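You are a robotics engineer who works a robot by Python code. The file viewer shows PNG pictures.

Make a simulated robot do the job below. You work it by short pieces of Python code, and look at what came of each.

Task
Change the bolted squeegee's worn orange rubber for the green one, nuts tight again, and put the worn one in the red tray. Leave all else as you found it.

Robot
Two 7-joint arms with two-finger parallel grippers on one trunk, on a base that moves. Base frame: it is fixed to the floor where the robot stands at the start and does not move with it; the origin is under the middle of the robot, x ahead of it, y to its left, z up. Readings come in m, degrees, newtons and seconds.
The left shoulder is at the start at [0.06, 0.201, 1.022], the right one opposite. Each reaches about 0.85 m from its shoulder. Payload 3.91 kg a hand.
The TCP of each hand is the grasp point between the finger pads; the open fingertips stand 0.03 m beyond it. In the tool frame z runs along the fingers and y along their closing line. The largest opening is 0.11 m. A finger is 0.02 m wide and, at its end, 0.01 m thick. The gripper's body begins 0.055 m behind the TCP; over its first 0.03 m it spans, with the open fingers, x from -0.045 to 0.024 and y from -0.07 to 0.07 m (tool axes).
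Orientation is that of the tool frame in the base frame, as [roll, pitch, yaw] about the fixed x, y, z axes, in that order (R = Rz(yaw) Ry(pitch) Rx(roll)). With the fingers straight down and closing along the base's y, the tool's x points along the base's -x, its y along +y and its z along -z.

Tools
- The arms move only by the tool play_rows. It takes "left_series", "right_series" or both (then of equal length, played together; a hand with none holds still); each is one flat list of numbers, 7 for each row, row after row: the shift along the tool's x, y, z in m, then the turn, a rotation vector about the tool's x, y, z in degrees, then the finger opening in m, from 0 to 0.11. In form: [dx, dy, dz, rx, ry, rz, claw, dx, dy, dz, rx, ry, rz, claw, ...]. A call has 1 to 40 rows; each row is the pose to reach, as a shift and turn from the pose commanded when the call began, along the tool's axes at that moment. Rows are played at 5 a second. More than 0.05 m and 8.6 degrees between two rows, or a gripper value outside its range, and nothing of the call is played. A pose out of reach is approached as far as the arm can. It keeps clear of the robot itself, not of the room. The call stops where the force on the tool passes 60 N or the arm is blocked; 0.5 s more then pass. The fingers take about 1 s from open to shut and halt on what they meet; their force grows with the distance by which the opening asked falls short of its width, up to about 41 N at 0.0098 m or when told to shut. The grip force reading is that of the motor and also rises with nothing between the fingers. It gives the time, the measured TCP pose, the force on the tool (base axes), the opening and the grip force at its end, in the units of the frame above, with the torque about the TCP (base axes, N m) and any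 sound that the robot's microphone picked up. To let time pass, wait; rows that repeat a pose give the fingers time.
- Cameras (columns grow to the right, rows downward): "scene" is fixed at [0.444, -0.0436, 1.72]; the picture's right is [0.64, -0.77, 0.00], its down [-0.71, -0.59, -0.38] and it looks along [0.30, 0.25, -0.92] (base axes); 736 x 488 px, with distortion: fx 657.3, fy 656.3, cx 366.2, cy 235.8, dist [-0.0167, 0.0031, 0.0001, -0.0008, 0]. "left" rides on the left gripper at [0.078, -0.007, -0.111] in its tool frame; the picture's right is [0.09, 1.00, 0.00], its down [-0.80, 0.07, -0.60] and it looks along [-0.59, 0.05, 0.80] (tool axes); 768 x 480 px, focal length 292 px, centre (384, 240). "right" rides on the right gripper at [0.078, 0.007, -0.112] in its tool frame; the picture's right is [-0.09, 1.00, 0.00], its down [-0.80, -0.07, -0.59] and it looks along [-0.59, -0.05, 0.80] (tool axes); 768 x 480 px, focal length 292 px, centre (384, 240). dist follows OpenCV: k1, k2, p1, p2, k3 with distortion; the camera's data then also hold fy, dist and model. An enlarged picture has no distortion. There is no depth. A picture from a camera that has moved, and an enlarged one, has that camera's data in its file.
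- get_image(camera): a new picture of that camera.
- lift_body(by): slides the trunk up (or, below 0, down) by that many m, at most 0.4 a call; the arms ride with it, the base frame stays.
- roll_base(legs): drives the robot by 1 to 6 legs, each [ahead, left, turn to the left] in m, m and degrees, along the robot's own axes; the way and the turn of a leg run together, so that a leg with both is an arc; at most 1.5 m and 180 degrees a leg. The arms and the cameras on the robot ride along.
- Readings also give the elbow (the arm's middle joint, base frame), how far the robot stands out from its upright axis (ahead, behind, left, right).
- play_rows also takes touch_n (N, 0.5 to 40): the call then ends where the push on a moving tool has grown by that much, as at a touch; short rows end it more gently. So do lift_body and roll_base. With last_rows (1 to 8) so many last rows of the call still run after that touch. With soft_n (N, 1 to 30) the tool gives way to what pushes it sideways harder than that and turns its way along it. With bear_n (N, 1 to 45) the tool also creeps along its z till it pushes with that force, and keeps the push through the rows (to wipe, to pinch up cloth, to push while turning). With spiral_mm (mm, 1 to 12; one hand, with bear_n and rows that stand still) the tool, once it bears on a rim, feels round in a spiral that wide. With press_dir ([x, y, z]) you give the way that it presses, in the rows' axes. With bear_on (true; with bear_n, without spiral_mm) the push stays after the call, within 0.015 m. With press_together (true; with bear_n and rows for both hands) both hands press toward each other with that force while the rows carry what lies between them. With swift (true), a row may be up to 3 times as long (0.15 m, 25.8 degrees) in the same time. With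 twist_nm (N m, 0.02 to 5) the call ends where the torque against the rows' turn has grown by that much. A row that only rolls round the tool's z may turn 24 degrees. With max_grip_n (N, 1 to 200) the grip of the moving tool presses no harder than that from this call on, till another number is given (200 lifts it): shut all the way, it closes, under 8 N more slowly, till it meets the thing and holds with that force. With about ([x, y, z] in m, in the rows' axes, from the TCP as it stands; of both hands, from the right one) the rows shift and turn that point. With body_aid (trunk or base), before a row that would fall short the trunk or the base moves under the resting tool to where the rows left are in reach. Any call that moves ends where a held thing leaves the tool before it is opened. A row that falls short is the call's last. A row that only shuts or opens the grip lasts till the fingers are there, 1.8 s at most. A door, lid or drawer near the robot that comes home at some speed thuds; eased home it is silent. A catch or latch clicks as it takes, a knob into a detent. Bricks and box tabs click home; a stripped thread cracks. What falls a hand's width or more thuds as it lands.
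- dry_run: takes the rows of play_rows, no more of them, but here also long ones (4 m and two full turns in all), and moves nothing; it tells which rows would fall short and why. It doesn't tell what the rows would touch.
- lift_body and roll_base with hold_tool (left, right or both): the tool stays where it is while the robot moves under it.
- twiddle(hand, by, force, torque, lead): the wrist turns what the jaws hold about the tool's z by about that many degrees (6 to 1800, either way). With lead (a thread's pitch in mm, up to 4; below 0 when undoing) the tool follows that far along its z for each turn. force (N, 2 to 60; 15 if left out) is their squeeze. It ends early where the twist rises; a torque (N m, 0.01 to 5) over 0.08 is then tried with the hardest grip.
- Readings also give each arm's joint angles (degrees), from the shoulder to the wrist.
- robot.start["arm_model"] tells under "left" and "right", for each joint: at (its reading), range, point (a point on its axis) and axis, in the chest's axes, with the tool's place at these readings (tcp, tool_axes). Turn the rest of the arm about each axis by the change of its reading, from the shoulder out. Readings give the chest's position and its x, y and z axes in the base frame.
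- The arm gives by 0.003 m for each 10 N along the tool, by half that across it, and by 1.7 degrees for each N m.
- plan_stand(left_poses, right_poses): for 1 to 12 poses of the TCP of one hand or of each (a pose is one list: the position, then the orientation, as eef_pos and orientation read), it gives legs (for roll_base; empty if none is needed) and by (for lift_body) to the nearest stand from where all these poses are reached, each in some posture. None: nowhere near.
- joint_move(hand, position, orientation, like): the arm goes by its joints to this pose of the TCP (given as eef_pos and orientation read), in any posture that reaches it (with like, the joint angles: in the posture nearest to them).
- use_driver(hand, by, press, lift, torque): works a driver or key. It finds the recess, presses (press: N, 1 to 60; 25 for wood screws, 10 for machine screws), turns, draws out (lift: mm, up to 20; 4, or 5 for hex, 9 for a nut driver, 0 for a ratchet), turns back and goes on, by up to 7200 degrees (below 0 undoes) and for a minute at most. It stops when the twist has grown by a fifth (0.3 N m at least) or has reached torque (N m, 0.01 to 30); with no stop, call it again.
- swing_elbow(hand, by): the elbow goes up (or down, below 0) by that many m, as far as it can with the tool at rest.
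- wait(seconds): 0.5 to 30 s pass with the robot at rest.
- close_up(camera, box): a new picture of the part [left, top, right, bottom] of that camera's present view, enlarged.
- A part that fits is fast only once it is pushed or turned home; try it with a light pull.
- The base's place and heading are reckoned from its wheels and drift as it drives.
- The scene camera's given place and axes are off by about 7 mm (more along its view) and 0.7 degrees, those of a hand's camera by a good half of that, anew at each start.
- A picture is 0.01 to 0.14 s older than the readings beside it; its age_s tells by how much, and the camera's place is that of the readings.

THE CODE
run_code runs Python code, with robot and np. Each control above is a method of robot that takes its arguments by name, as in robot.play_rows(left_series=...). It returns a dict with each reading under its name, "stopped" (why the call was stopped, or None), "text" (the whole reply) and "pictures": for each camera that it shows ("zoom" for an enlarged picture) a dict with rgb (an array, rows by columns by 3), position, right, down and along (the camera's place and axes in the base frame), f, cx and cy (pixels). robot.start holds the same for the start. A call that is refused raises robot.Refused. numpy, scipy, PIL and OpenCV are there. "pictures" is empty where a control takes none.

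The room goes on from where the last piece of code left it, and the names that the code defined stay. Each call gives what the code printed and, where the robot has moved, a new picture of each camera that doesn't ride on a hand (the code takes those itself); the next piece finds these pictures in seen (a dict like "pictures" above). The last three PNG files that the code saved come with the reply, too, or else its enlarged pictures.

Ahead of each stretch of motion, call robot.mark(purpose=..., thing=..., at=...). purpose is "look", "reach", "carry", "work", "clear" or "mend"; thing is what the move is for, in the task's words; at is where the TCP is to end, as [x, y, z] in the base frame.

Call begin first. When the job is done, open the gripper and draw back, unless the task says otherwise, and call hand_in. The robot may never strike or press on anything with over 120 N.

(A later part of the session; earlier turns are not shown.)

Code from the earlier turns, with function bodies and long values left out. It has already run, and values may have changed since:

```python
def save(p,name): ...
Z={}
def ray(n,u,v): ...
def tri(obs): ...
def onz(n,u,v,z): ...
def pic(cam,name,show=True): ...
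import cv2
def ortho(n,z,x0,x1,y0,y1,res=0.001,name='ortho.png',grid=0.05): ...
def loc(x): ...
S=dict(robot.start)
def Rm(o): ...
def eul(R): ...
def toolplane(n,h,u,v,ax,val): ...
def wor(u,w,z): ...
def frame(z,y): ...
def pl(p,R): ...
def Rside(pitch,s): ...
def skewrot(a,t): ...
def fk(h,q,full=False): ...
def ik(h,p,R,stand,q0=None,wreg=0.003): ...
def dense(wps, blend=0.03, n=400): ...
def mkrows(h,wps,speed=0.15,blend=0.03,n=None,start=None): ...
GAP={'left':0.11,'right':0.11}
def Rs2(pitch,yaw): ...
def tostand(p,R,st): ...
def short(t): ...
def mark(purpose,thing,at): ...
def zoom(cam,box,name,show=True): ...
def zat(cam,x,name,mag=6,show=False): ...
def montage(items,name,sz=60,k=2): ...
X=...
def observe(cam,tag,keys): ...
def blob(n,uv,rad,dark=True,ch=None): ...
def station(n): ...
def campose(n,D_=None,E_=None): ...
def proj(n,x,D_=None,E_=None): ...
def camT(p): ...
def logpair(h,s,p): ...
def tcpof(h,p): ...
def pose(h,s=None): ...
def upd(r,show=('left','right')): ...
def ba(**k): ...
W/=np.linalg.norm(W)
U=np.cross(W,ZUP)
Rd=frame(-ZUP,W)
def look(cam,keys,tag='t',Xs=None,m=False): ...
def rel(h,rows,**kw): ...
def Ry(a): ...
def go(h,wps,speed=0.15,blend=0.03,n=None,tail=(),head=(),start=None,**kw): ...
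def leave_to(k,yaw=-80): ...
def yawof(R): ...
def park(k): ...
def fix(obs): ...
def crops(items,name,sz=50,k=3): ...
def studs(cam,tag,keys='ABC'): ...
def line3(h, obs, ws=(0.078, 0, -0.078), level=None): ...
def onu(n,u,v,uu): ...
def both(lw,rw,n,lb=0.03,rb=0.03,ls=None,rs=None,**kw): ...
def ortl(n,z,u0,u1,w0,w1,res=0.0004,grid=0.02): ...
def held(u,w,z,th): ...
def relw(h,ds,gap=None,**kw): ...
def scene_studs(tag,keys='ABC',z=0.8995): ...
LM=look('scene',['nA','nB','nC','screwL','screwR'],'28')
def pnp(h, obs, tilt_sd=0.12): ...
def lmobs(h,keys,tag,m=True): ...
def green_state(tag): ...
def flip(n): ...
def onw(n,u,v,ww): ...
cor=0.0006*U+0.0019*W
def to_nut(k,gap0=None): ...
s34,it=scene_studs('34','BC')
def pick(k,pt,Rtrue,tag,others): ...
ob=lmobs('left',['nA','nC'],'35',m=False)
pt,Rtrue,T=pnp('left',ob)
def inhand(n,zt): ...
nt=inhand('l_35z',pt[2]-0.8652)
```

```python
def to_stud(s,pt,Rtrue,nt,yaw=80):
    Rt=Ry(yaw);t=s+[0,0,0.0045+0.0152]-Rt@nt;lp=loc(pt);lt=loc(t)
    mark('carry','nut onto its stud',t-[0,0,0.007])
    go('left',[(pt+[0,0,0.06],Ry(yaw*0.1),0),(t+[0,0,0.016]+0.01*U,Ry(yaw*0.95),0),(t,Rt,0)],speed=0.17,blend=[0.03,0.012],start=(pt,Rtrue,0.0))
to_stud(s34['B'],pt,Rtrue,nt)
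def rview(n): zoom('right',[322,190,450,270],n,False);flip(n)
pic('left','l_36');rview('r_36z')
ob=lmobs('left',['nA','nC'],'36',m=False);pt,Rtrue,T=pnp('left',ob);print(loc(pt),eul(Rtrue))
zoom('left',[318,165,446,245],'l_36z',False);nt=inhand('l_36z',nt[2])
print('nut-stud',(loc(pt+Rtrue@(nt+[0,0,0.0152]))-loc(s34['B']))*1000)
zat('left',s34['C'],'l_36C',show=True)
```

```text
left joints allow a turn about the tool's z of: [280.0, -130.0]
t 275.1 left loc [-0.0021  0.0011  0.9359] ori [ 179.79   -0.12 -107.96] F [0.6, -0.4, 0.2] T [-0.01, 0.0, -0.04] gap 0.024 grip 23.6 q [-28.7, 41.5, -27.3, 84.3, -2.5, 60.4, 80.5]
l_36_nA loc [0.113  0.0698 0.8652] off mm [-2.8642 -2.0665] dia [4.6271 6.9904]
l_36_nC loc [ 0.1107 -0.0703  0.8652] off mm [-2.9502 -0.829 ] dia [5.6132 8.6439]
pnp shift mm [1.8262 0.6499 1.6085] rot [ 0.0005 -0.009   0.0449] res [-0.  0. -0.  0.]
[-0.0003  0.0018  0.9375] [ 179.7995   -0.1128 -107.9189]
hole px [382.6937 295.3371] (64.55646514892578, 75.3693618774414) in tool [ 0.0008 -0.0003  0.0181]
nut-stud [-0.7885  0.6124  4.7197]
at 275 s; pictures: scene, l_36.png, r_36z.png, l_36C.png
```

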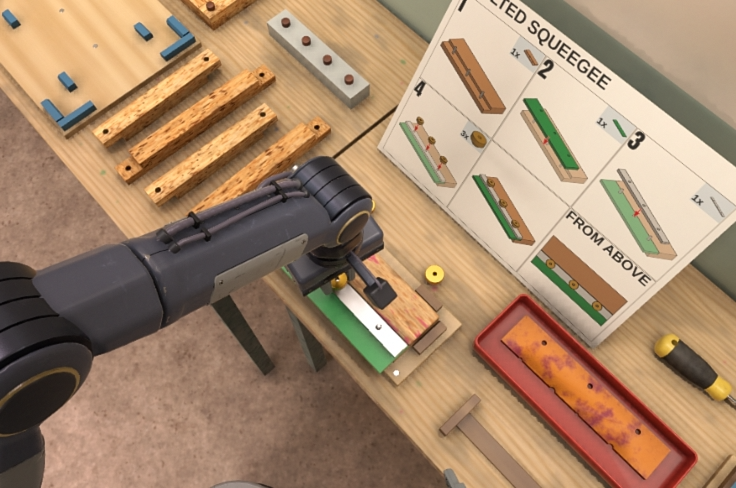

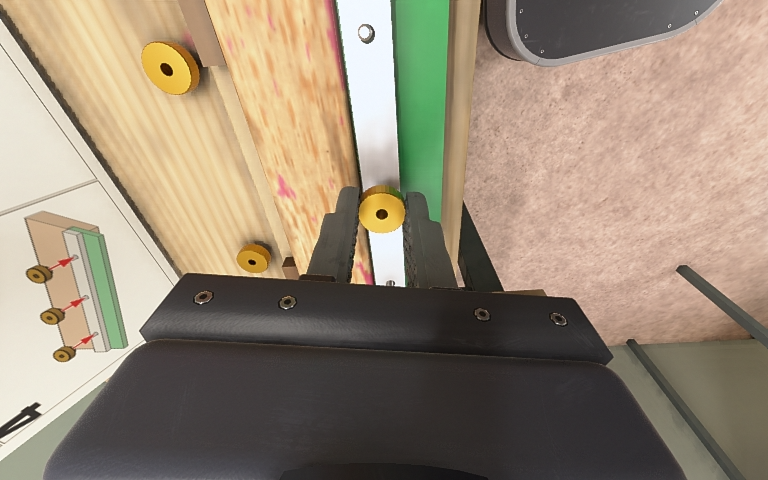

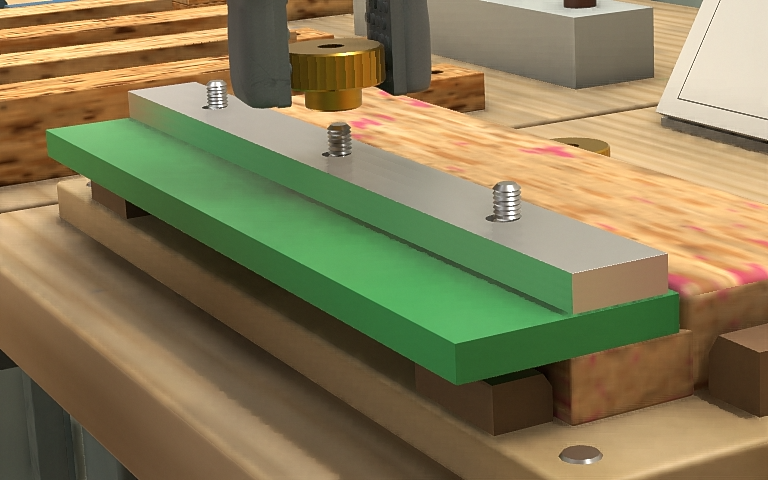

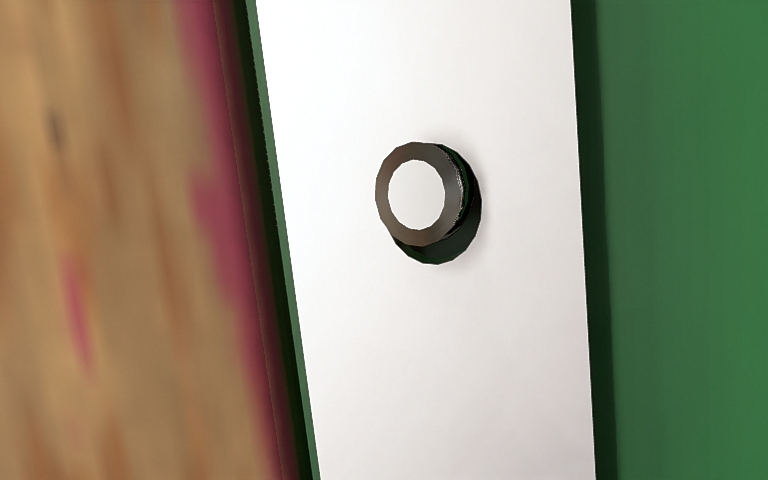

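```python
sC=T(onz('l_36C',416.5,195,0.8995-0.0016));print('stud C by left cam - scene',(loc(sC)-loc(s34['C']))*1000)
def fl(u,v): return 767-u,479-v
print('side: stud',loc(onw('r_36z',*fl(339,123),0.0003)),'nut top',loc(onw('r_36z',*fl(331,46),0.001)),'collar',loc(onw('r_36z',*fl(333.5,104),0.001)))
zat('scene',pt-[0,0,0.02],'s_36',show=True);print(proj('s_36',pt+Rtrue@nt))
```

```text
stud C by left cam - scene [-0.0839  0.3842  0.0061]
side: stud [0.0006 0.0003 0.8989] nut top [-0.      0.001   0.9182] collar [-0.0003  0.001   0.9037]
[370.5639 246.1903]
at 275 s; pictures: s_36.png
```

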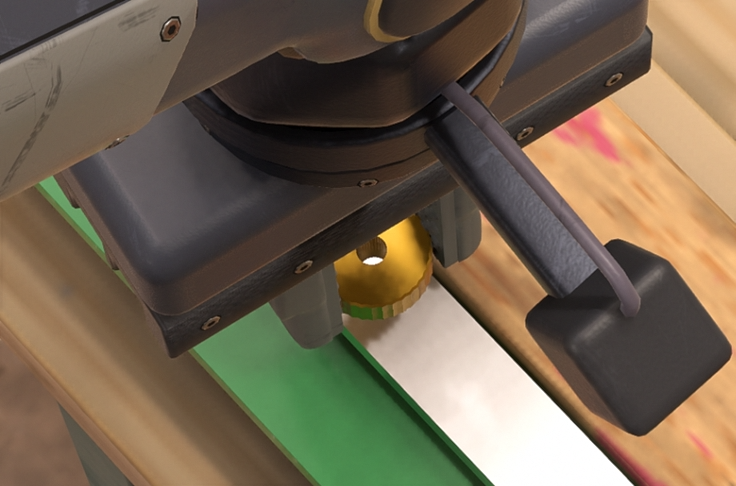

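```python
cor=0.0009*U-0.00035*W
r=relw('left',[cor*k+[0,0,-d] for k,d in ((1,0.0015),(1,0.0035),(1,0.0055),(1,0.007),(1,0.0085),(1,0.010),(1,0.0115))],touch_n=4)
rview('r_37z');zoom('left',[318,165,446,245],'l_37z');nt=inhand('l_37z',nt[2])
ob=lmobs('left',['nA','nC'],'37',m=False);pt,Rtrue,T=pnp('left',ob);print(loc(pt),eul(Rtrue))
print('nut-stud',(loc(pt+Rtrue@(nt+[0,0,0.0152]))-loc(s34['B']))*1000)
```

```text
STOPPED: stopped in row 7 (left hand): the force on the tool changed by as much as was asked; the commanded pose now lies on the row's line, as far along as the tool got
left joints allow a turn about the tool's z of: [290.0, -130.0] | stopped in row 7 (left hand): the force on the tool changed by as much as was asked; the commanded pose now lies on the row's line, as far along as the tool got
t 277.0 left loc [0.0004 0.0001 0.928 ] ori [ 179.92   -0.04 -107.93] F [0.6, -0.4, -0.5] T [0.03, -0.1, 0.01] gap 0.024 grip 23.2 q [-28.4, 42.2, -27.2, 84.7, -2.3, 59.1, 80.5]
hole px [382.8791 295.3165] (65.05342864990234, 75.42667388916016) in tool [ 0.0008 -0.0003  0.0181]
l_37_nA loc [0.1145 0.0696 0.8652] off mm [-1.4078 -2.3   ] dia [4.5327 6.9929]
l_37_nC loc [ 0.1122 -0.0707  0.8652] off mm [-1.4237 -1.2123] dia [5.5797 8.6955]
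pnp shift mm [0.4826 1.0877 1.3467] rot [ 0.0048 -0.0059  0.0189] res [-0.  0.  0. -0.]
[0.0008 0.0012 0.9294] [ 179.9277   -0.0286 -107.909 ]
nut-stud [ 0.3487  0.0907 -3.4473]
at 277 s; pictures: scene, r_37z.png, l_37z.png
```

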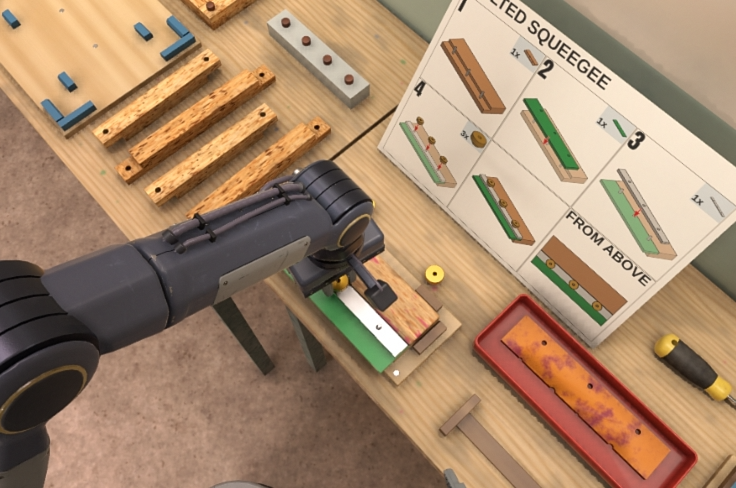

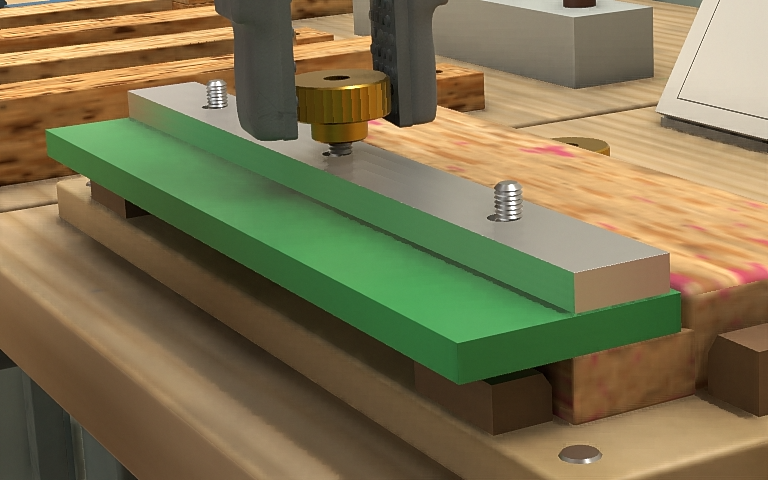

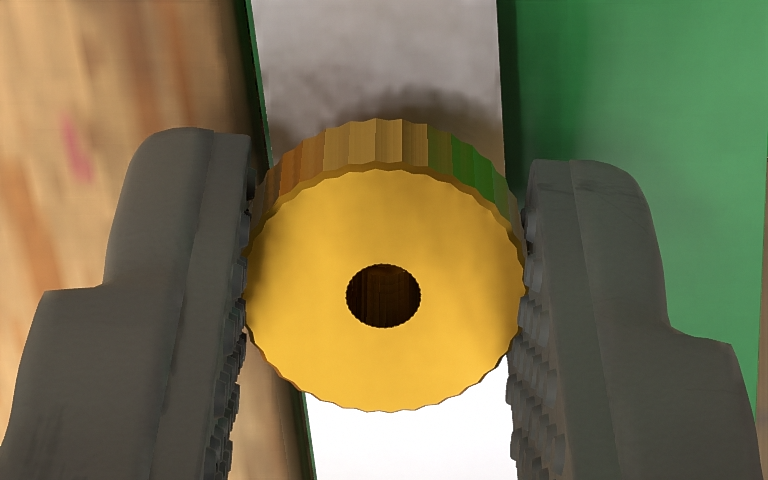

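```python
mark('work','middle nut of the squeegee',pt-[0,0,0.004])
r=upd(robot.twiddle(hand='left',by=1800,force=20,lead=1.0,torque=0.25),('left',))
rview('r_38z');zoom('left',[318,165,446,245],'l_38z');pic('left','l_38')
```

```text
STOPPED: the twist at the wrist rose to the torque asked for
left_mean force: [-0.34, 0.73, -0.3] | right_mean force: [0.11, -0.16, -0.11] | fingers rolled: 1465.0 | strokes: 10 | stopped: the twist at the wrist rose to the torque asked for
t 338.5 left loc [-0.0003 -0.0026  0.9252] ori [179.96  -0.22  84.02] F [0.0, -0.4, 0.0] T [0.0, -0.02, 0.03] gap 0.0382 grip 0.0 q [-5.2, 40.0, 9.1, 85.2, -29.1, 63.0, -68.3]
at 339 s; pictures: scene, r_38z.png, l_38z.png, l_38.png
```

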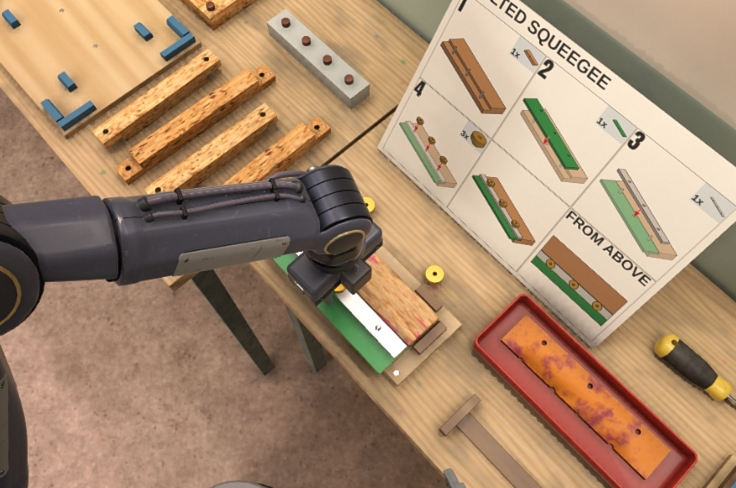

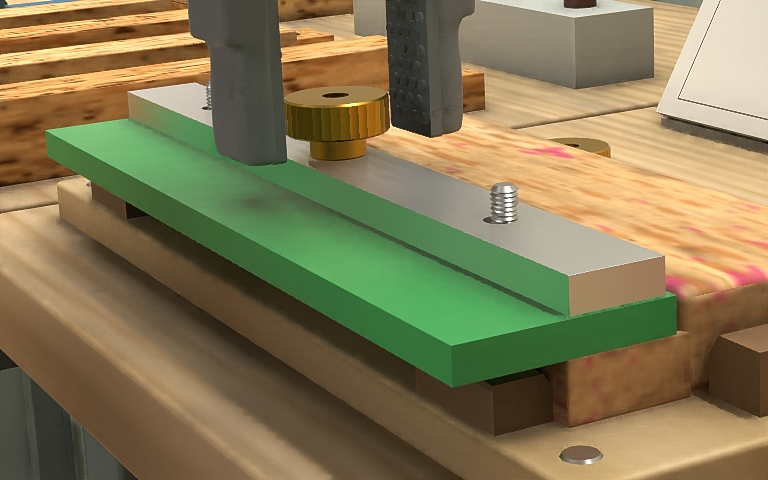

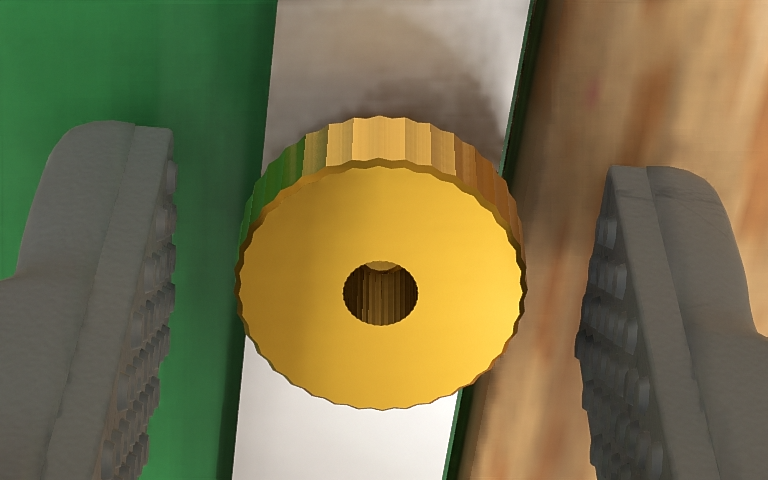

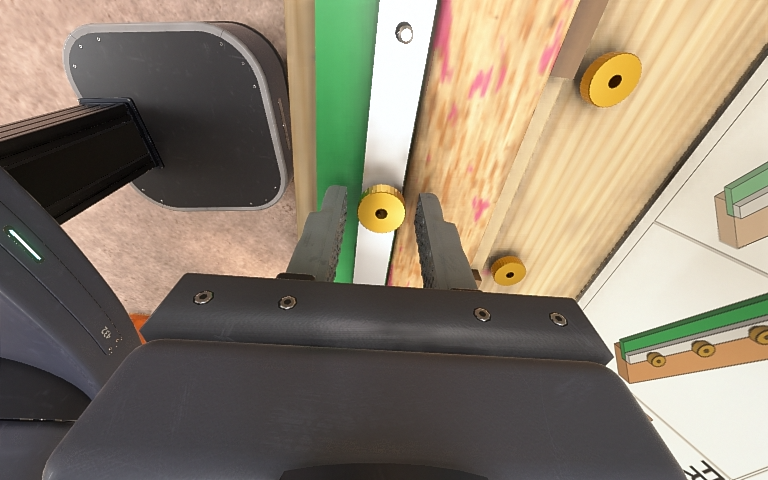

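```python
ob=lmobs('left',['nA','nC'],'38',m=False);pt,Rtrue,T=pnp('left',ob);dzc=pt[2]-pose('left')[0][2]
zoom('left',[336,0,464,80],'l_38a');c,e=blob('l_38a',(412,198),45,dark=False);print(c,e)
sA=T(onz('l_38a',*c,0.8995-dzc));print('stud A',loc(sA))
print('B top',loc(onw('r_38z',*fl(336,94),0.0)),loc(T(onz('l_38z',380.5,293,0.9068-dzc))))
to_nut('A')
pic('left','l_39')
ob=lmobs('left',['nA','nC'],'39',m=False);pt,Rtrue,T=pnp('left',ob);print(loc(pt),loc(LM['nA']))
s39,it=scene_studs('39','C');X['B'][2]=0.9068;b39=look('scene',['B'],'39')
```

```text
l_38_nA loc [0.115  0.0699 0.8652] off mm [-0.9106 -1.999 ] dia [5.4645 8.5969]
l_38_nC loc [ 0.1127 -0.0712  0.8652] off mm [-0.9386 -1.7769] dia [4.4943 6.9067]
pnp shift mm [0.7221 1.9658 0.2802] rot [ 0.0068 -0.0031  0.0195] res [ 0. -0. -0. -0.]
[422.1727 209.481 ] ((422.1726989746094, 209.4810028076172), (60.36487579345703, 73.88670349121094), 5.627209186553955)
stud A [0.0003 0.0784 0.8995]
B top [0.0001 0.     0.9064] [-0.0001  0.0001  0.9068]
left joints allow a turn about the tool's z of: [180.0, -190.0]
t 342.2 left loc [0.1163 0.0725 0.9004] ori [-179.93   -0.17  171.7 ] F [-0.6, -0.3, 0.3] T [0.0, 0.03, 0.01] gap 0.0382 grip 0.1 q [-5.8, 59.8, -7.7, 47.3, -13.9, 74.4, -2.6]
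l_39_nA loc [0.1144 0.0698 0.8652] off mm [-1.4314 -2.026 ] dia [5.7872 6.4812]
l_39_nC loc [ 0.1124 -0.0697  0.8652] off mm [-1.2705 -0.2773] dia [4.7838 8.2399]
pnp shift mm [0.4409 1.9842 1.8647] rot [-0.0025 -0.     -0.0555] res [ 0.  0. -0. -0.]
[0.1167 0.0745 0.9023] [0.1159 0.0719 0.8652]
C [-0.0004 -0.0781  0.8995] 251
s_39_B loc [-0.0001 -0.      0.9068] off mm [-0.1133 -0.0093] dia [6.3763 6.6979]
at 342 s; pictures: scene, l_38a.png, l_39.png
```

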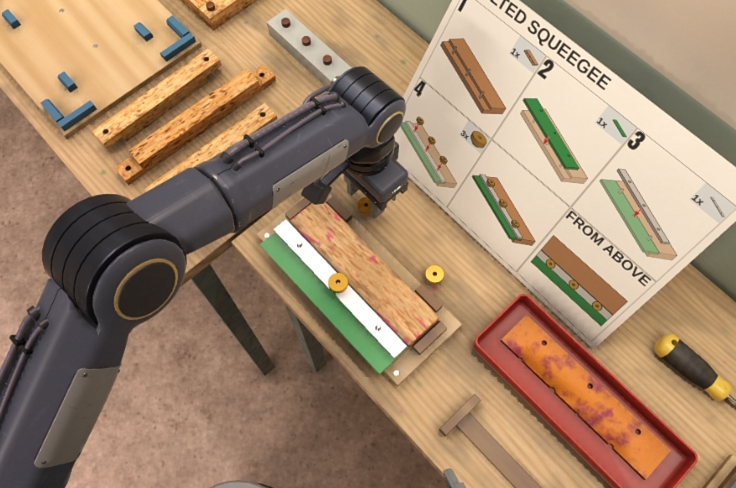

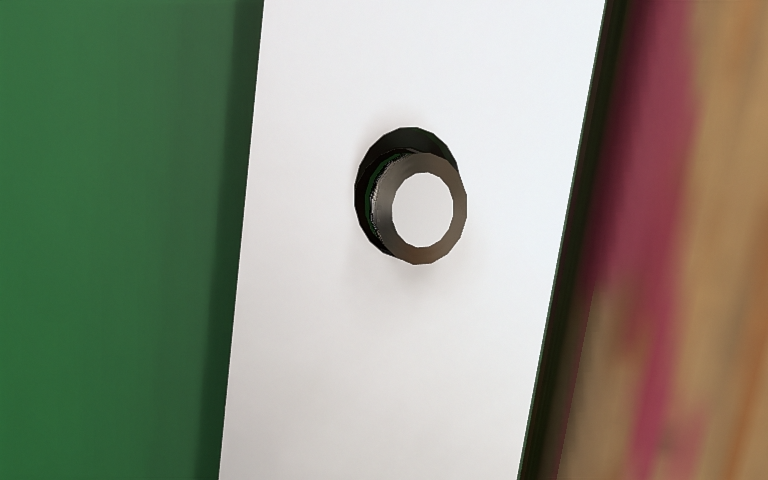

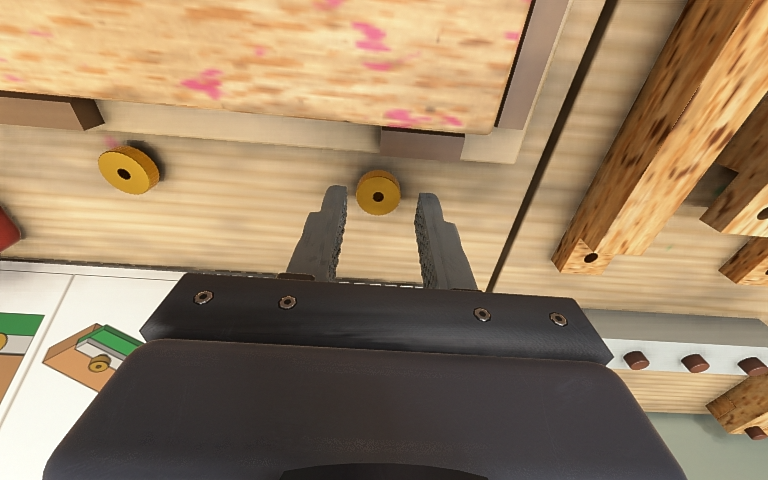

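```python
sA2,it=scene_studs('39','A');LM['B']=b39['B']
LM['nA']=LM['nA']-0.0005*U;pick('A',pt,Rtrue,'40','C');LM['nA']=LM['nA']+0.0005*U
c,e=blob('l_40z',(381,305),48,ch=1)
ob=lmobs('left',['nC'],'40',m=False)+[('l_40z',*c,LM['nA'])];pt,Rtrue,T=pnp('left',ob);print(loc(pt),eul(Rtrue))
nt=inhand('l_40z',pt[2]-0.8652)
assert 0.022<S['left_finger_gap']<0.027 and abs(nt[0])<0.0016
to_stud(sA,pt,Rtrue,nt)
pic('left','l_41');rview('r_41z')
ob=lmobs('left',['B','nC'],'41',m=False);pt,Rtrue,T=pnp('left',ob);print(loc(pt),eul(Rtrue))
zoom('left',[318,165,446,245],'l_41z',False);nt=inhand('l_41z',nt[2])
print('nut-stud',(loc(pt+Rtrue@(nt+[0,0,0.0152]))-loc(sA))*1000)
```

```text
A [0.0002 0.0782 0.8995] 210
left joints allow a turn about the tool's z of: [180.0, -190.0]
t 344.0 left loc [0.1162 0.071  0.882 ] ori [-180.      0.17  172.19] F [-0.2, 0.1, -0.4] T [-0.01, 0.0, 0.03] gap 0.0249 grip 23.0 q [-5.5, 60.5, -7.9, 49.3, -14.0, 71.2, -1.6]
l_40_nC loc [ 0.1132 -0.0696  0.8652] off mm [-0.5039 -0.1599] dia [4.5309 8.3163]
pnp shift mm [-0.9038  1.2016  0.9549] rot [-0.0163  0.003   0.324 ] res [-0.   0.1  0.  -0.1]
[0.1153 0.0722 0.883 ] [-179.9813    0.1715  172.5139]
hole px [381.6212 309.8993] (63.02962112426758, 74.4376220703125) in tool [-0.0005 -0.0003  0.0178]
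left joints allow a turn about the tool's z of: [270.0, -140.0]
t 347.5 left loc [-0.0011  0.0759  0.9371] ori [-179.92   -0.05 -108.03] F [-0.1, 0.2, 0.5] T [-0.01, -0.01, 0.02] gap 0.0249 grip 23.2 q [-19.8, 38.9, -26.6, 82.6, -4.3, 61.0, 72.6]
l_41_B loc [-0.0002 -0.0008  0.9068] off mm [-0.0525 -0.7602] dia [6.4571 7.8489]
nC fail index -1 is out of bounds for axis 0 with size 0
Traceback (most recent call last):
  File "code68", line 10, in <module>
    ob=lmobs('left',['B','nC'],'41',m=False);pt,Rtrue,T=pnp('left',ob);print(loc(pt),eul(Rtrue))
  File "code53", line 11, in lmobs
    o=look(h,keys,tag,Xs=LM,m=m);return [('%s_%s_%s'%(h[0],tag,k),*proj('%s_%s_%s'%(h[0],tag,k),o[k]),LM[k]) for k in keys]
                                                                                                ~^^^
KeyError: 'nC'
at 347 s; pictures: scene, l_40z.png, l_41.png, r_41z.png
```

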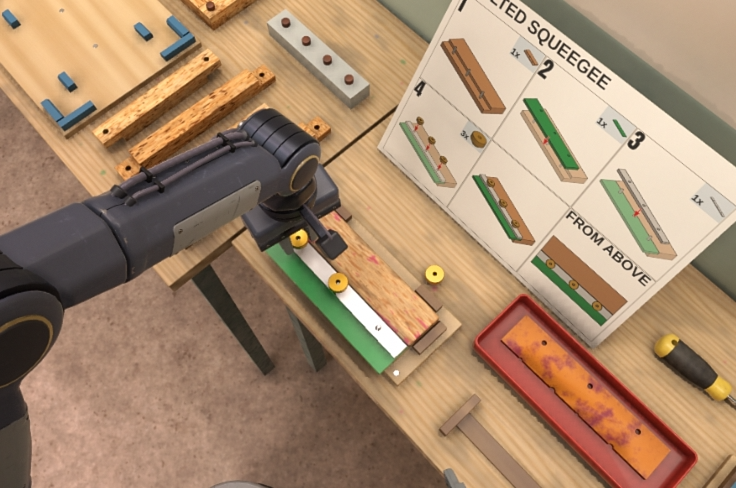

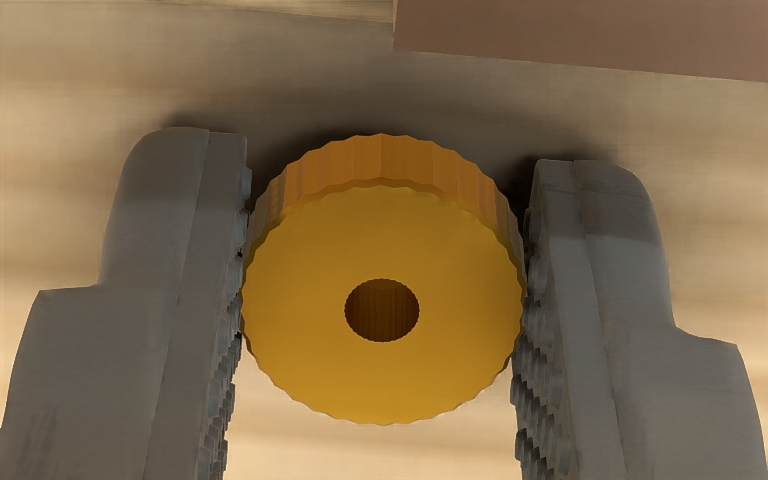

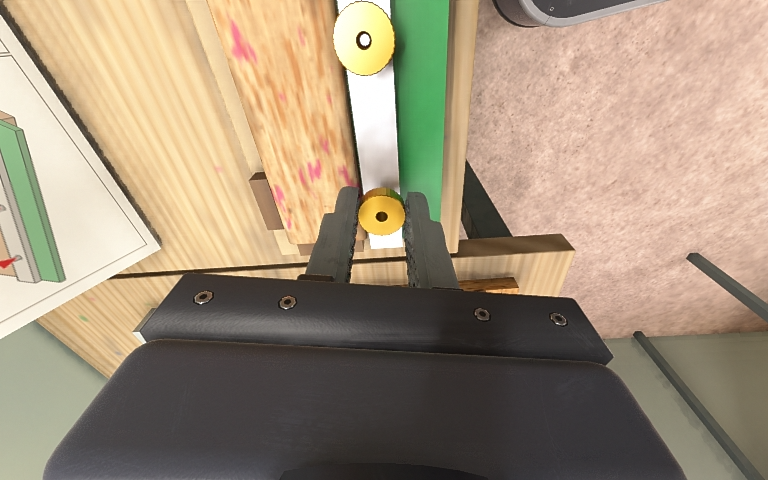

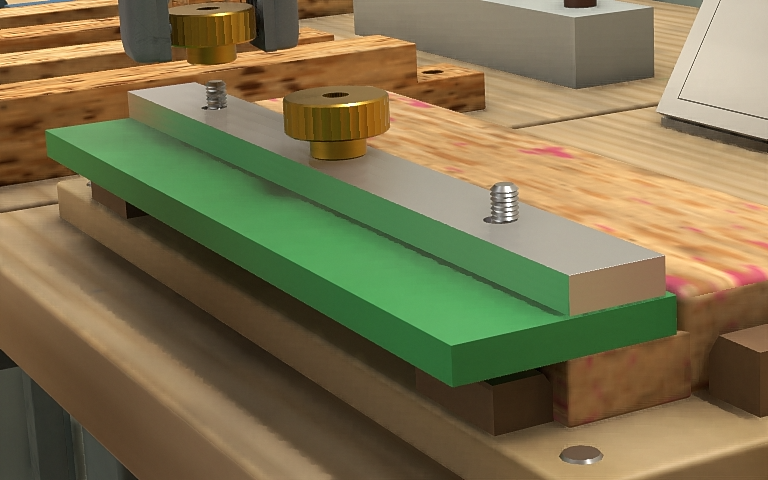

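```python
ob=lmobs('left',['B'],'41',m=False);pt,Rtrue,T=pnp('left',ob);print(loc(pt),eul(Rtrue))
zoom('left',[318,165,446,245],'l_41z',False);nt=inhand('l_41z',nt[2])
print('nut-stud',(loc(pt+Rtrue@(nt+[0,0,0.0152]))-loc(sA))*1000)
a,b=onw('r_41z',*fl(215.5,81),0.0782),onw('r_41z',*fl(209.5,9),0.0775);print('side: stud',loc(a),'nut top',loc(b),'collar',loc(onw('r_41z',*fl(212,59),0.0775)))
o=look('scene',['h'],'41',Xs={'h':wor(0,0.078,0.8995+b[2]-a[2])},m=True);print((loc(o['h'])-loc(sA2['A']))*1000)
```

```text
l_41_B loc [-0.0002 -0.0008  0.9068] off mm [-0.0529 -0.7604] dia [6.4579 7.8487]
pnp shift mm [0.0483 0.7589 0.0275] rot [ 0.0006 -0.0001  0.0021] res [0. 0.]
[-0.001   0.0767  0.9371] [-179.924    -0.0504 -108.0233]
hole px [381.5415 303.6764] (70.69894409179688, 84.98572540283203) in tool [ 0.0001 -0.0004  0.0178]
nut-stud [-0.9354 -1.9172  4.6445]
side: stud [0.0001 0.0782 0.899 ] nut top [-0.0004  0.0775  0.9198] collar [-0.0008  0.0775  0.9056]
s_41_h loc [0.003  0.09   0.9203] off mm [ 3.0329 11.9816] dia [13.0186 22.2797]
[ 2.8085 11.8012 20.798 ]
at 347 s; pictures: m.png
```

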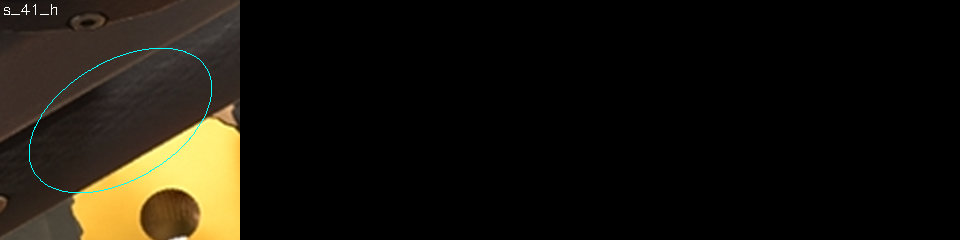

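```python
def darkhole(n,uv,rad,f=0.55):
    g=cv2.GaussianBlur(np.asarray(Z[n]['rgb']).astype(float)[...,0],(0,0),0.8);yy,xx=np.mgrid[:g.shape[0],:g.shape[1]];rr=np.hypot(xx-uv[0],yy-uv[1])
    lo=np.percentile(g[rr<rad],15);hi=np.percentile(g[(rr<rad*1.5)&(rr>rad*1.2)],30)
    mk=((g<lo+(hi-lo)*f)&(rr<rad*1.4)).astype('uint8');c=max(cv2.findContours(mk,cv2.RETR_EXTERNAL,cv2.CHAIN_APPROX_NONE)[0],key=cv2.contourArea);e=cv2.fitEllipse(c);return np.array(e[0]),e
def inhand(n,zt):
    c,e=darkhole(n,(381,305),44);x=toolplane(n,'left',*c,2,zt);print('hole px',c,e[1],'in tool',x);return x
nt=inhand('l_41z',0.0178)
print('nut-stud',(loc(pt+Rtrue@(nt+[0,0,0.0152]))-loc(sA))*1000)
c0=proj('s_41_h',o['h'])+[25,48.5];crops([('s_41_h',c0),('l_41z',(381.5,310))],'m.png')
print((loc(onz('s_41_h',*np.round(c0),0.9203))-loc(sA2['A']))*1000)
```

```text
hole px [381.5773 309.767 ] (62.577674865722656, 73.98381805419922) in tool [-0.0005 -0.0003  0.0178]
nut-stud [-0.8801 -1.2696  4.6155]
[-0.6682 -0.6765 20.8   ]
at 347 s; pictures: m.png
```

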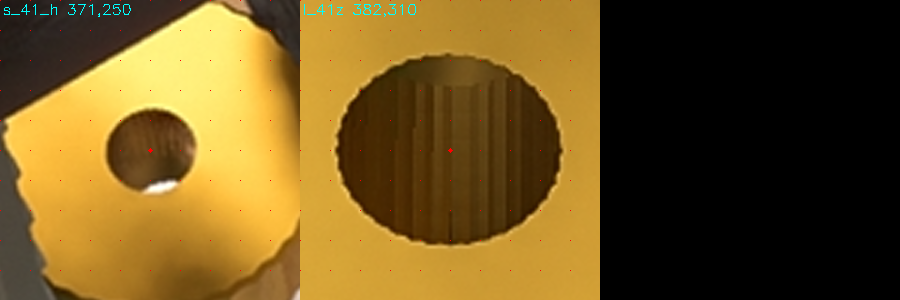

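```python
cor=0.0006*U+0.0008*W
r=relw('left',[cor*k+[0,0,-d] for k,d in ((1,0.002),(1,0.0045),(1,0.0065),(1,0.008),(1,0.0095),(1,0.011),(1,0.0125))],touch_n=4)
rview('r_42z');zoom('left',[318,165,446,245],'l_42z');nt=inhand('l_42z',nt[2])
ob=lmobs('left',['B'],'42',m=False);pt,Rtrue,T=pnp('left',ob);print(loc(pt),eul(Rtrue))
print('nut-stud',(loc(pt+Rtrue@(nt+[0,0,0.0152]))-loc(sA))*1000)
```

```text
STOPPED: stopped in row 7 (left hand): the force on the tool changed by as much as was asked; the commanded pose now lies on the row's line, as far along as the tool got
left joints allow a turn about the tool's z of: [270.0, -140.0] | stopped in row 7 (left hand): the force on the tool changed by as much as was asked; the commanded pose now lies on the row's line, as far along as the tool got
t 349.3 left loc [-0.0007  0.0773  0.9285] ori [-179.98    0.11 -108.09] F [1.8, 0.1, -0.3] T [-0.04, 0.02, 0.0] gap 0.0249 grip 23.2 q [-19.1, 39.7, -26.4, 82.9, -4.1, 59.7, 72.3]
hole px [381.4614 309.3827] (62.62484359741211, 73.64689636230469) in tool [-0.0005 -0.0003  0.0178]
l_42_B loc [-0.0008 -0.0002  0.9068] off mm [-0.6433 -0.2034] dia [6.464  7.8742]
pnp shift mm [0.6093 0.202  0.0426] rot [-0.     -0.0004  0.0229] res [-0.  0.]
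[-0.0001  0.0775  0.9285] [-179.9785    0.1128 -108.0667]
nut-stud [ 0.0603 -0.3776 -4.0071]
at 349 s; pictures: scene, r_42z.png, l_42z.png
```

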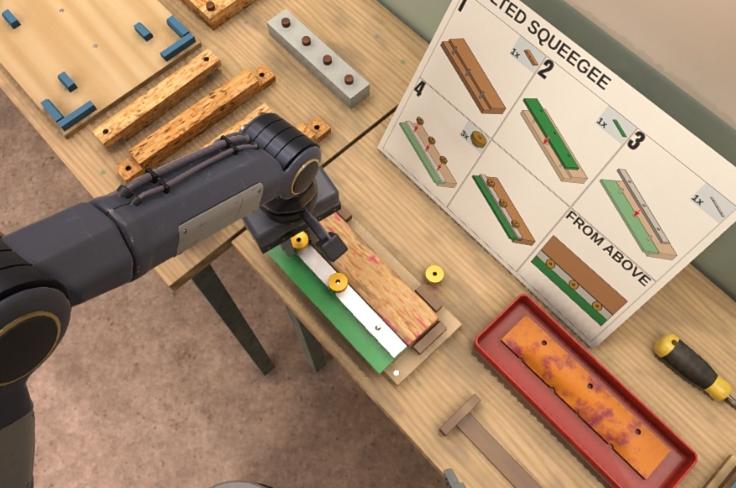

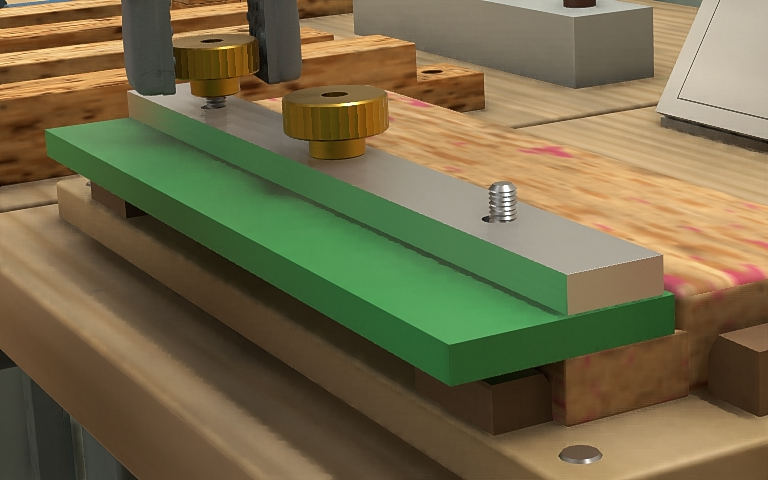

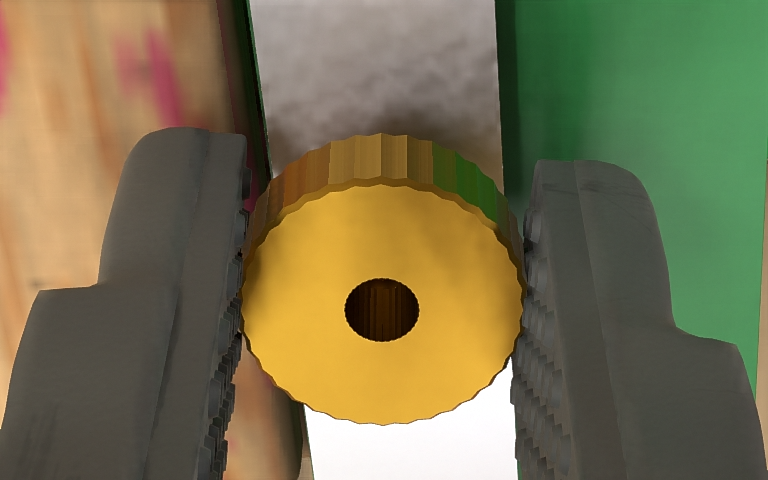

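```python
mark('work','left nut of the squeegee',pt-[0,0,0.004])
r=upd(robot.twiddle(hand='left',by=1800,force=20,lead=1.0,torque=0.25),('left',))
rview('r_43z');zoom('left',[318,165,446,245],'l_43z');pic('left','l_43')
```

```text
STOPPED: the twist at the wrist rose to the torque asked for
left_mean force: [-0.71, 0.56, -0.45] | right_mean force: [0.39, 0.29, -0.12] | fingers rolled: 1447.0 | strokes: 11 | stopped: the twist at the wrist rose to the torque asked for
t 414.4 left loc [0.0017 0.0775 0.9267] ori [179.53  -0.28 122.44] F [-0.2, -0.1, -0.4] T [0.0, 0.01, 0.0] gap 0.0386 grip 0.1 q [-1.9, 37.4, 0.6, 83.1, -23.8, 62.1, -43.5]
at 414 s; pictures: scene, r_43z.png, l_43z.png, l_43.png
```

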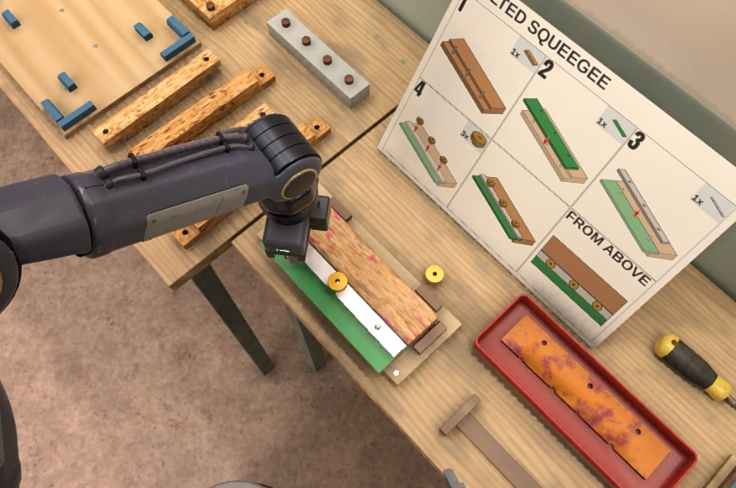

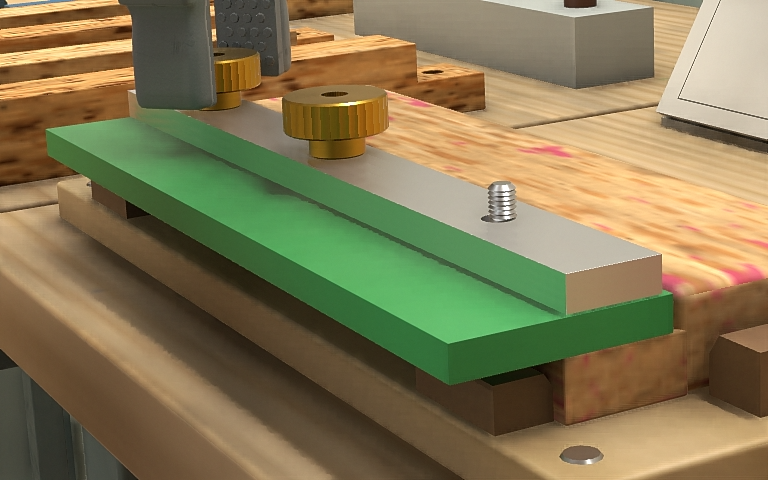

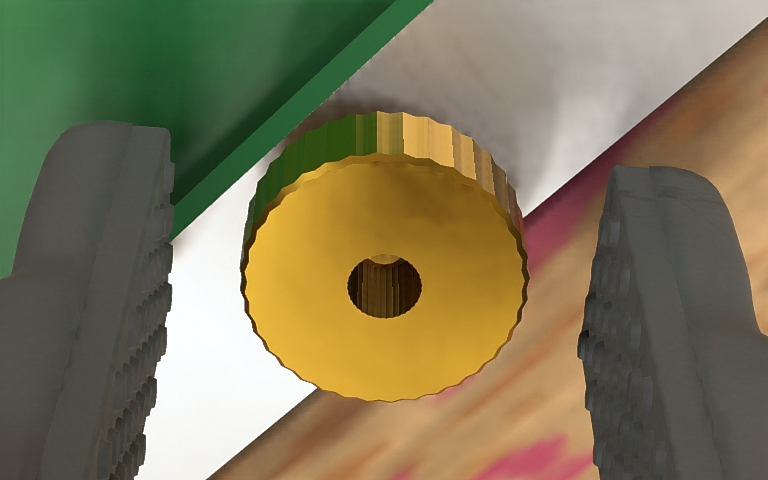

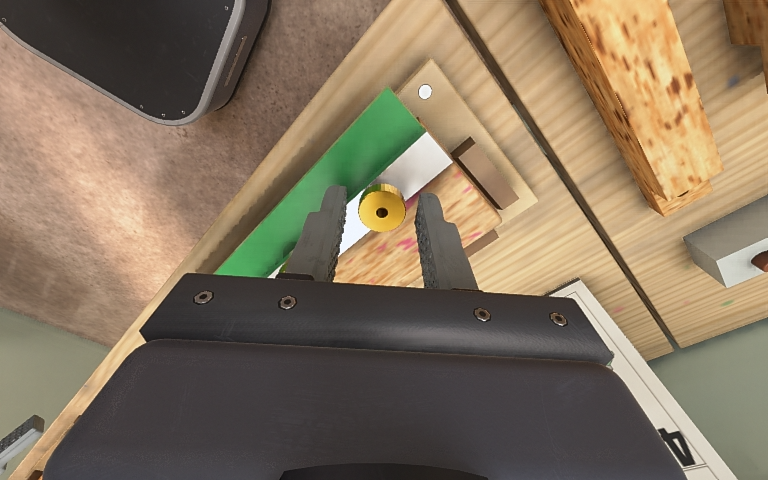

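```python
s43,it=scene_studs('43','C')
to_nut('C')
pic('left','l_44');rview('r_44z')
def fix1(k,tag,dz=0.001):
    o=look('left',[k],tag,Xs={k:LM[k]-[0,0,dz]},m=True);p,R=pose('left');return p+LM[k]-o[k],R
pt,Rtrue=fix1('nC','44');print(loc(pt),loc(LM['nC']),loc(S['left_eef_pos']))
```

```text
C [-0.0003 -0.0769  0.8995] 252
left joints allow a turn about the tool's z of: [200.0, -180.0]
t 417.6 left loc [ 0.1124 -0.0698  0.9016] ori [179.85   0.32 171.71] F [-1.0, 0.3, -0.3] T [0.0, -0.03, -0.02] gap 0.0386 grip 0.1 q [-18.7, 62.6, -7.0, 50.8, -14.1, 72.3, 11.8]
l_44_nC loc [ 0.1128 -0.0726  0.8642] off mm [-0.8984 -3.12  ] dia [5.7457 6.5198]
[ 0.1133 -0.0667  0.9026] [ 0.1137 -0.0694  0.8652] [ 0.1128 -0.0684  0.9018]
at 418 s; pictures: scene, l_44.png, r_44z.png, m.png
```

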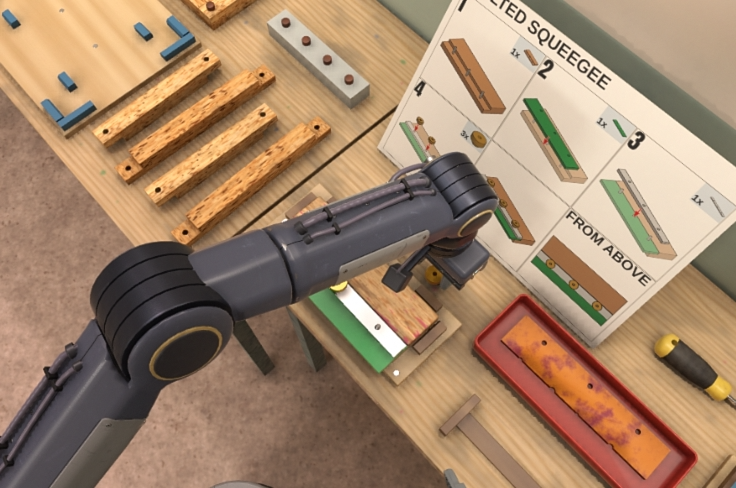

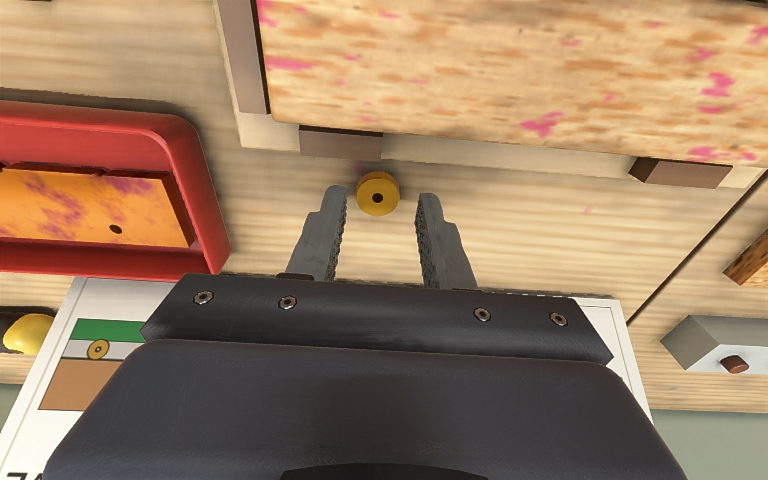

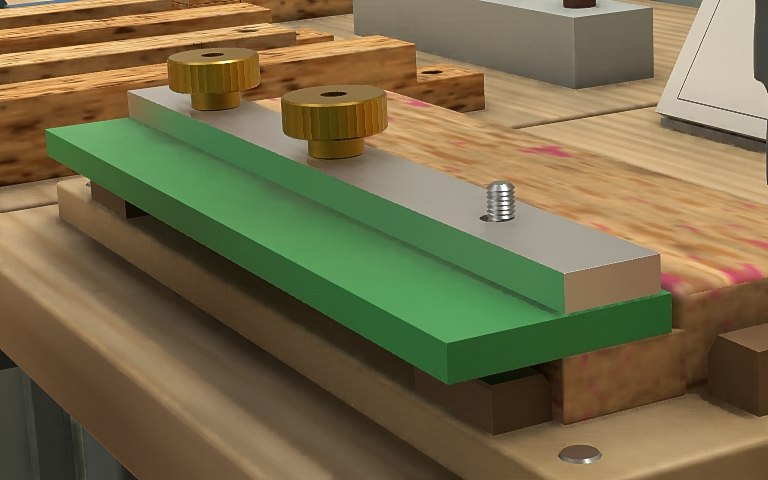

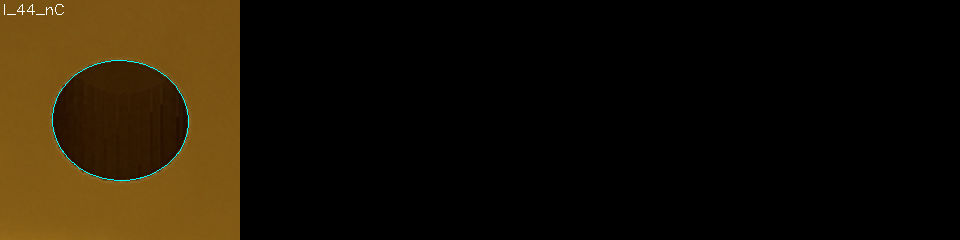

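```python
s44,it=scene_studs('44','C');sC=s44['C']
LM['nC']=LM['nC']-0.0002*U;pick('C',pt,Rtrue,'45','');LM['nC']=LM['nC']+0.0002*U
p,R=pose('left');nt=inhand('l_45z',p[2]+0.001-0.8652)
assert 0.022<S['left_finger_gap']<0.027 and abs(nt[0])<0.0018
pt=LM['nC']-R@nt
to_stud(sC+0.0007*U,pt,R,nt,yaw=75)
pic('left','l_46');rview('r_46z')
pt,Rtrue=fix1('screwR','46');print(loc(pt),eul(Rtrue))
zoom('left',[318,165,446,245],'l_46z',False);nt=inhand('l_46z',nt[2])
print('nut-stud',(loc(pt+Rtrue@(nt+[0,0,0.0152]))-loc(sC))*1000)
zat('scene',pt-[0,0,0.02],'s_46',show=True);flip('r_46z');save(Z['l_46'],'l_46.png')
```

```text
C [ 0.0026 -0.0802  0.8995] 303
left joints allow a turn about the tool's z of: [200.0, -180.0]
t 419.5 left loc [ 0.1129 -0.0715  0.8846] ori [-179.9    -0.22  172.24] F [0.2, 0.4, 0.9] T [-0.01, 0.0, -0.02] gap 0.024 grip 22.3 q [-18.1, 64.2, -6.9, 51.0, -13.8, 70.9, 12.3]
hole px [381.5585 307.6775] (62.34823226928711, 73.45794677734375) in tool [-0.0019 -0.0003  0.0204]
Traceback (most recent call last):
  File "code74", line 5, in <module>
    assert 0.022<S['left_finger_gap']<0.027 and abs(nt[0])<0.0018
           ^^^^^^^^^^^^^^^^^^^^^^^^^^^^^^^^^^^^^^^^^^^^^^^^^^^^^^
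AssertionError
at 420 s; pictures: scene, l_45z.png
```

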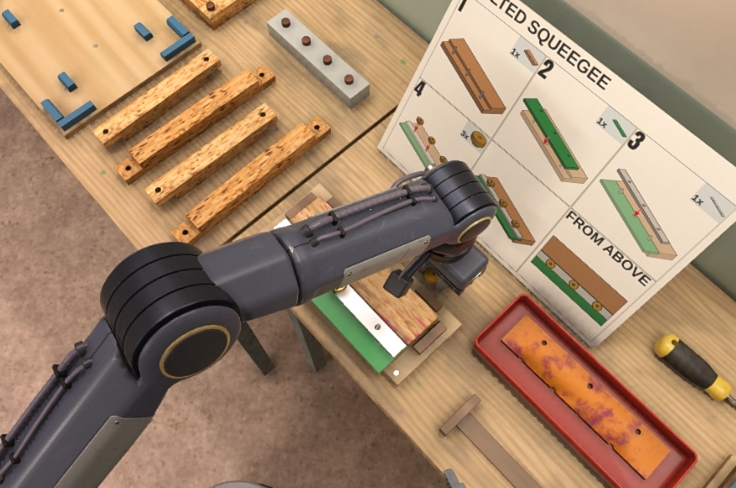

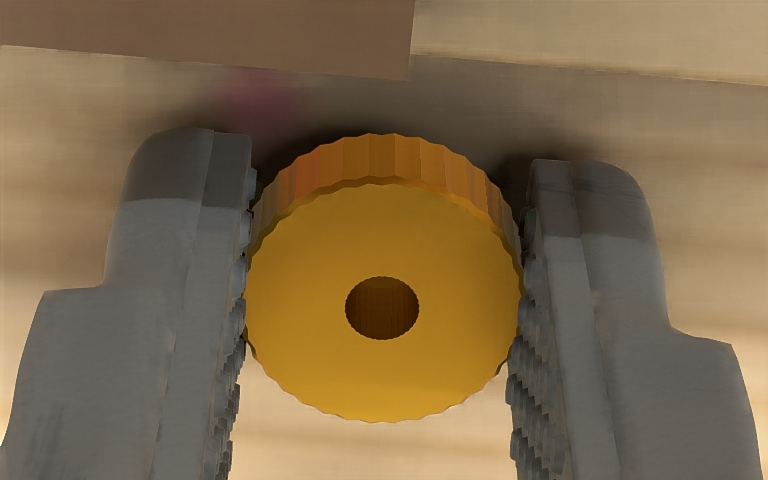

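```python
pic('left','l_45')
ob34=[]
for k in ('nA','nB','nC'):
    n='l_34_'+k;p_=Z[n];c,e=blob(n,proj(n,LM[k]),0.008*p_['f']/((LM[k]-p_['position'])@p_['along']),ch=1);ob34.append((n,*c,LM[k]))
p34,R34,T34=pnp('left',ob34);dz34=p34[2]-tcpof('left',Z['l_34'])[0][2]
b1=T34(onz('l_34',235,138,0.8745-dz34));b2=T34(onz('l_34',596,170.5,0.8745-dz34));b0=T34(onz('l_34',148,131,0.8745-dz34))
crops([('l_34',(148,131)),('l_34',(235,138)),('l_34',(596,170))]+[('l_45',proj('l_45',b)) for b in (b0,b1,b2)],'m.png',sz=15,k=10)
zat('scene',s43['C'],'s_45');crops([('s_45',proj('s_45',s43['C']))],'m2.png');print(proj('s_45',s43['C']))
```

```text
pnp shift mm [0.8722 1.2685 1.0304] rot [ 0.0161 -0.0038 -0.0264] res [ 0.1 -0.1 -0.2  0.3  0.1 -0.1]
[371.5673 243.4295]
at 420 s; pictures: l_45.png, m.png, m2.png
```

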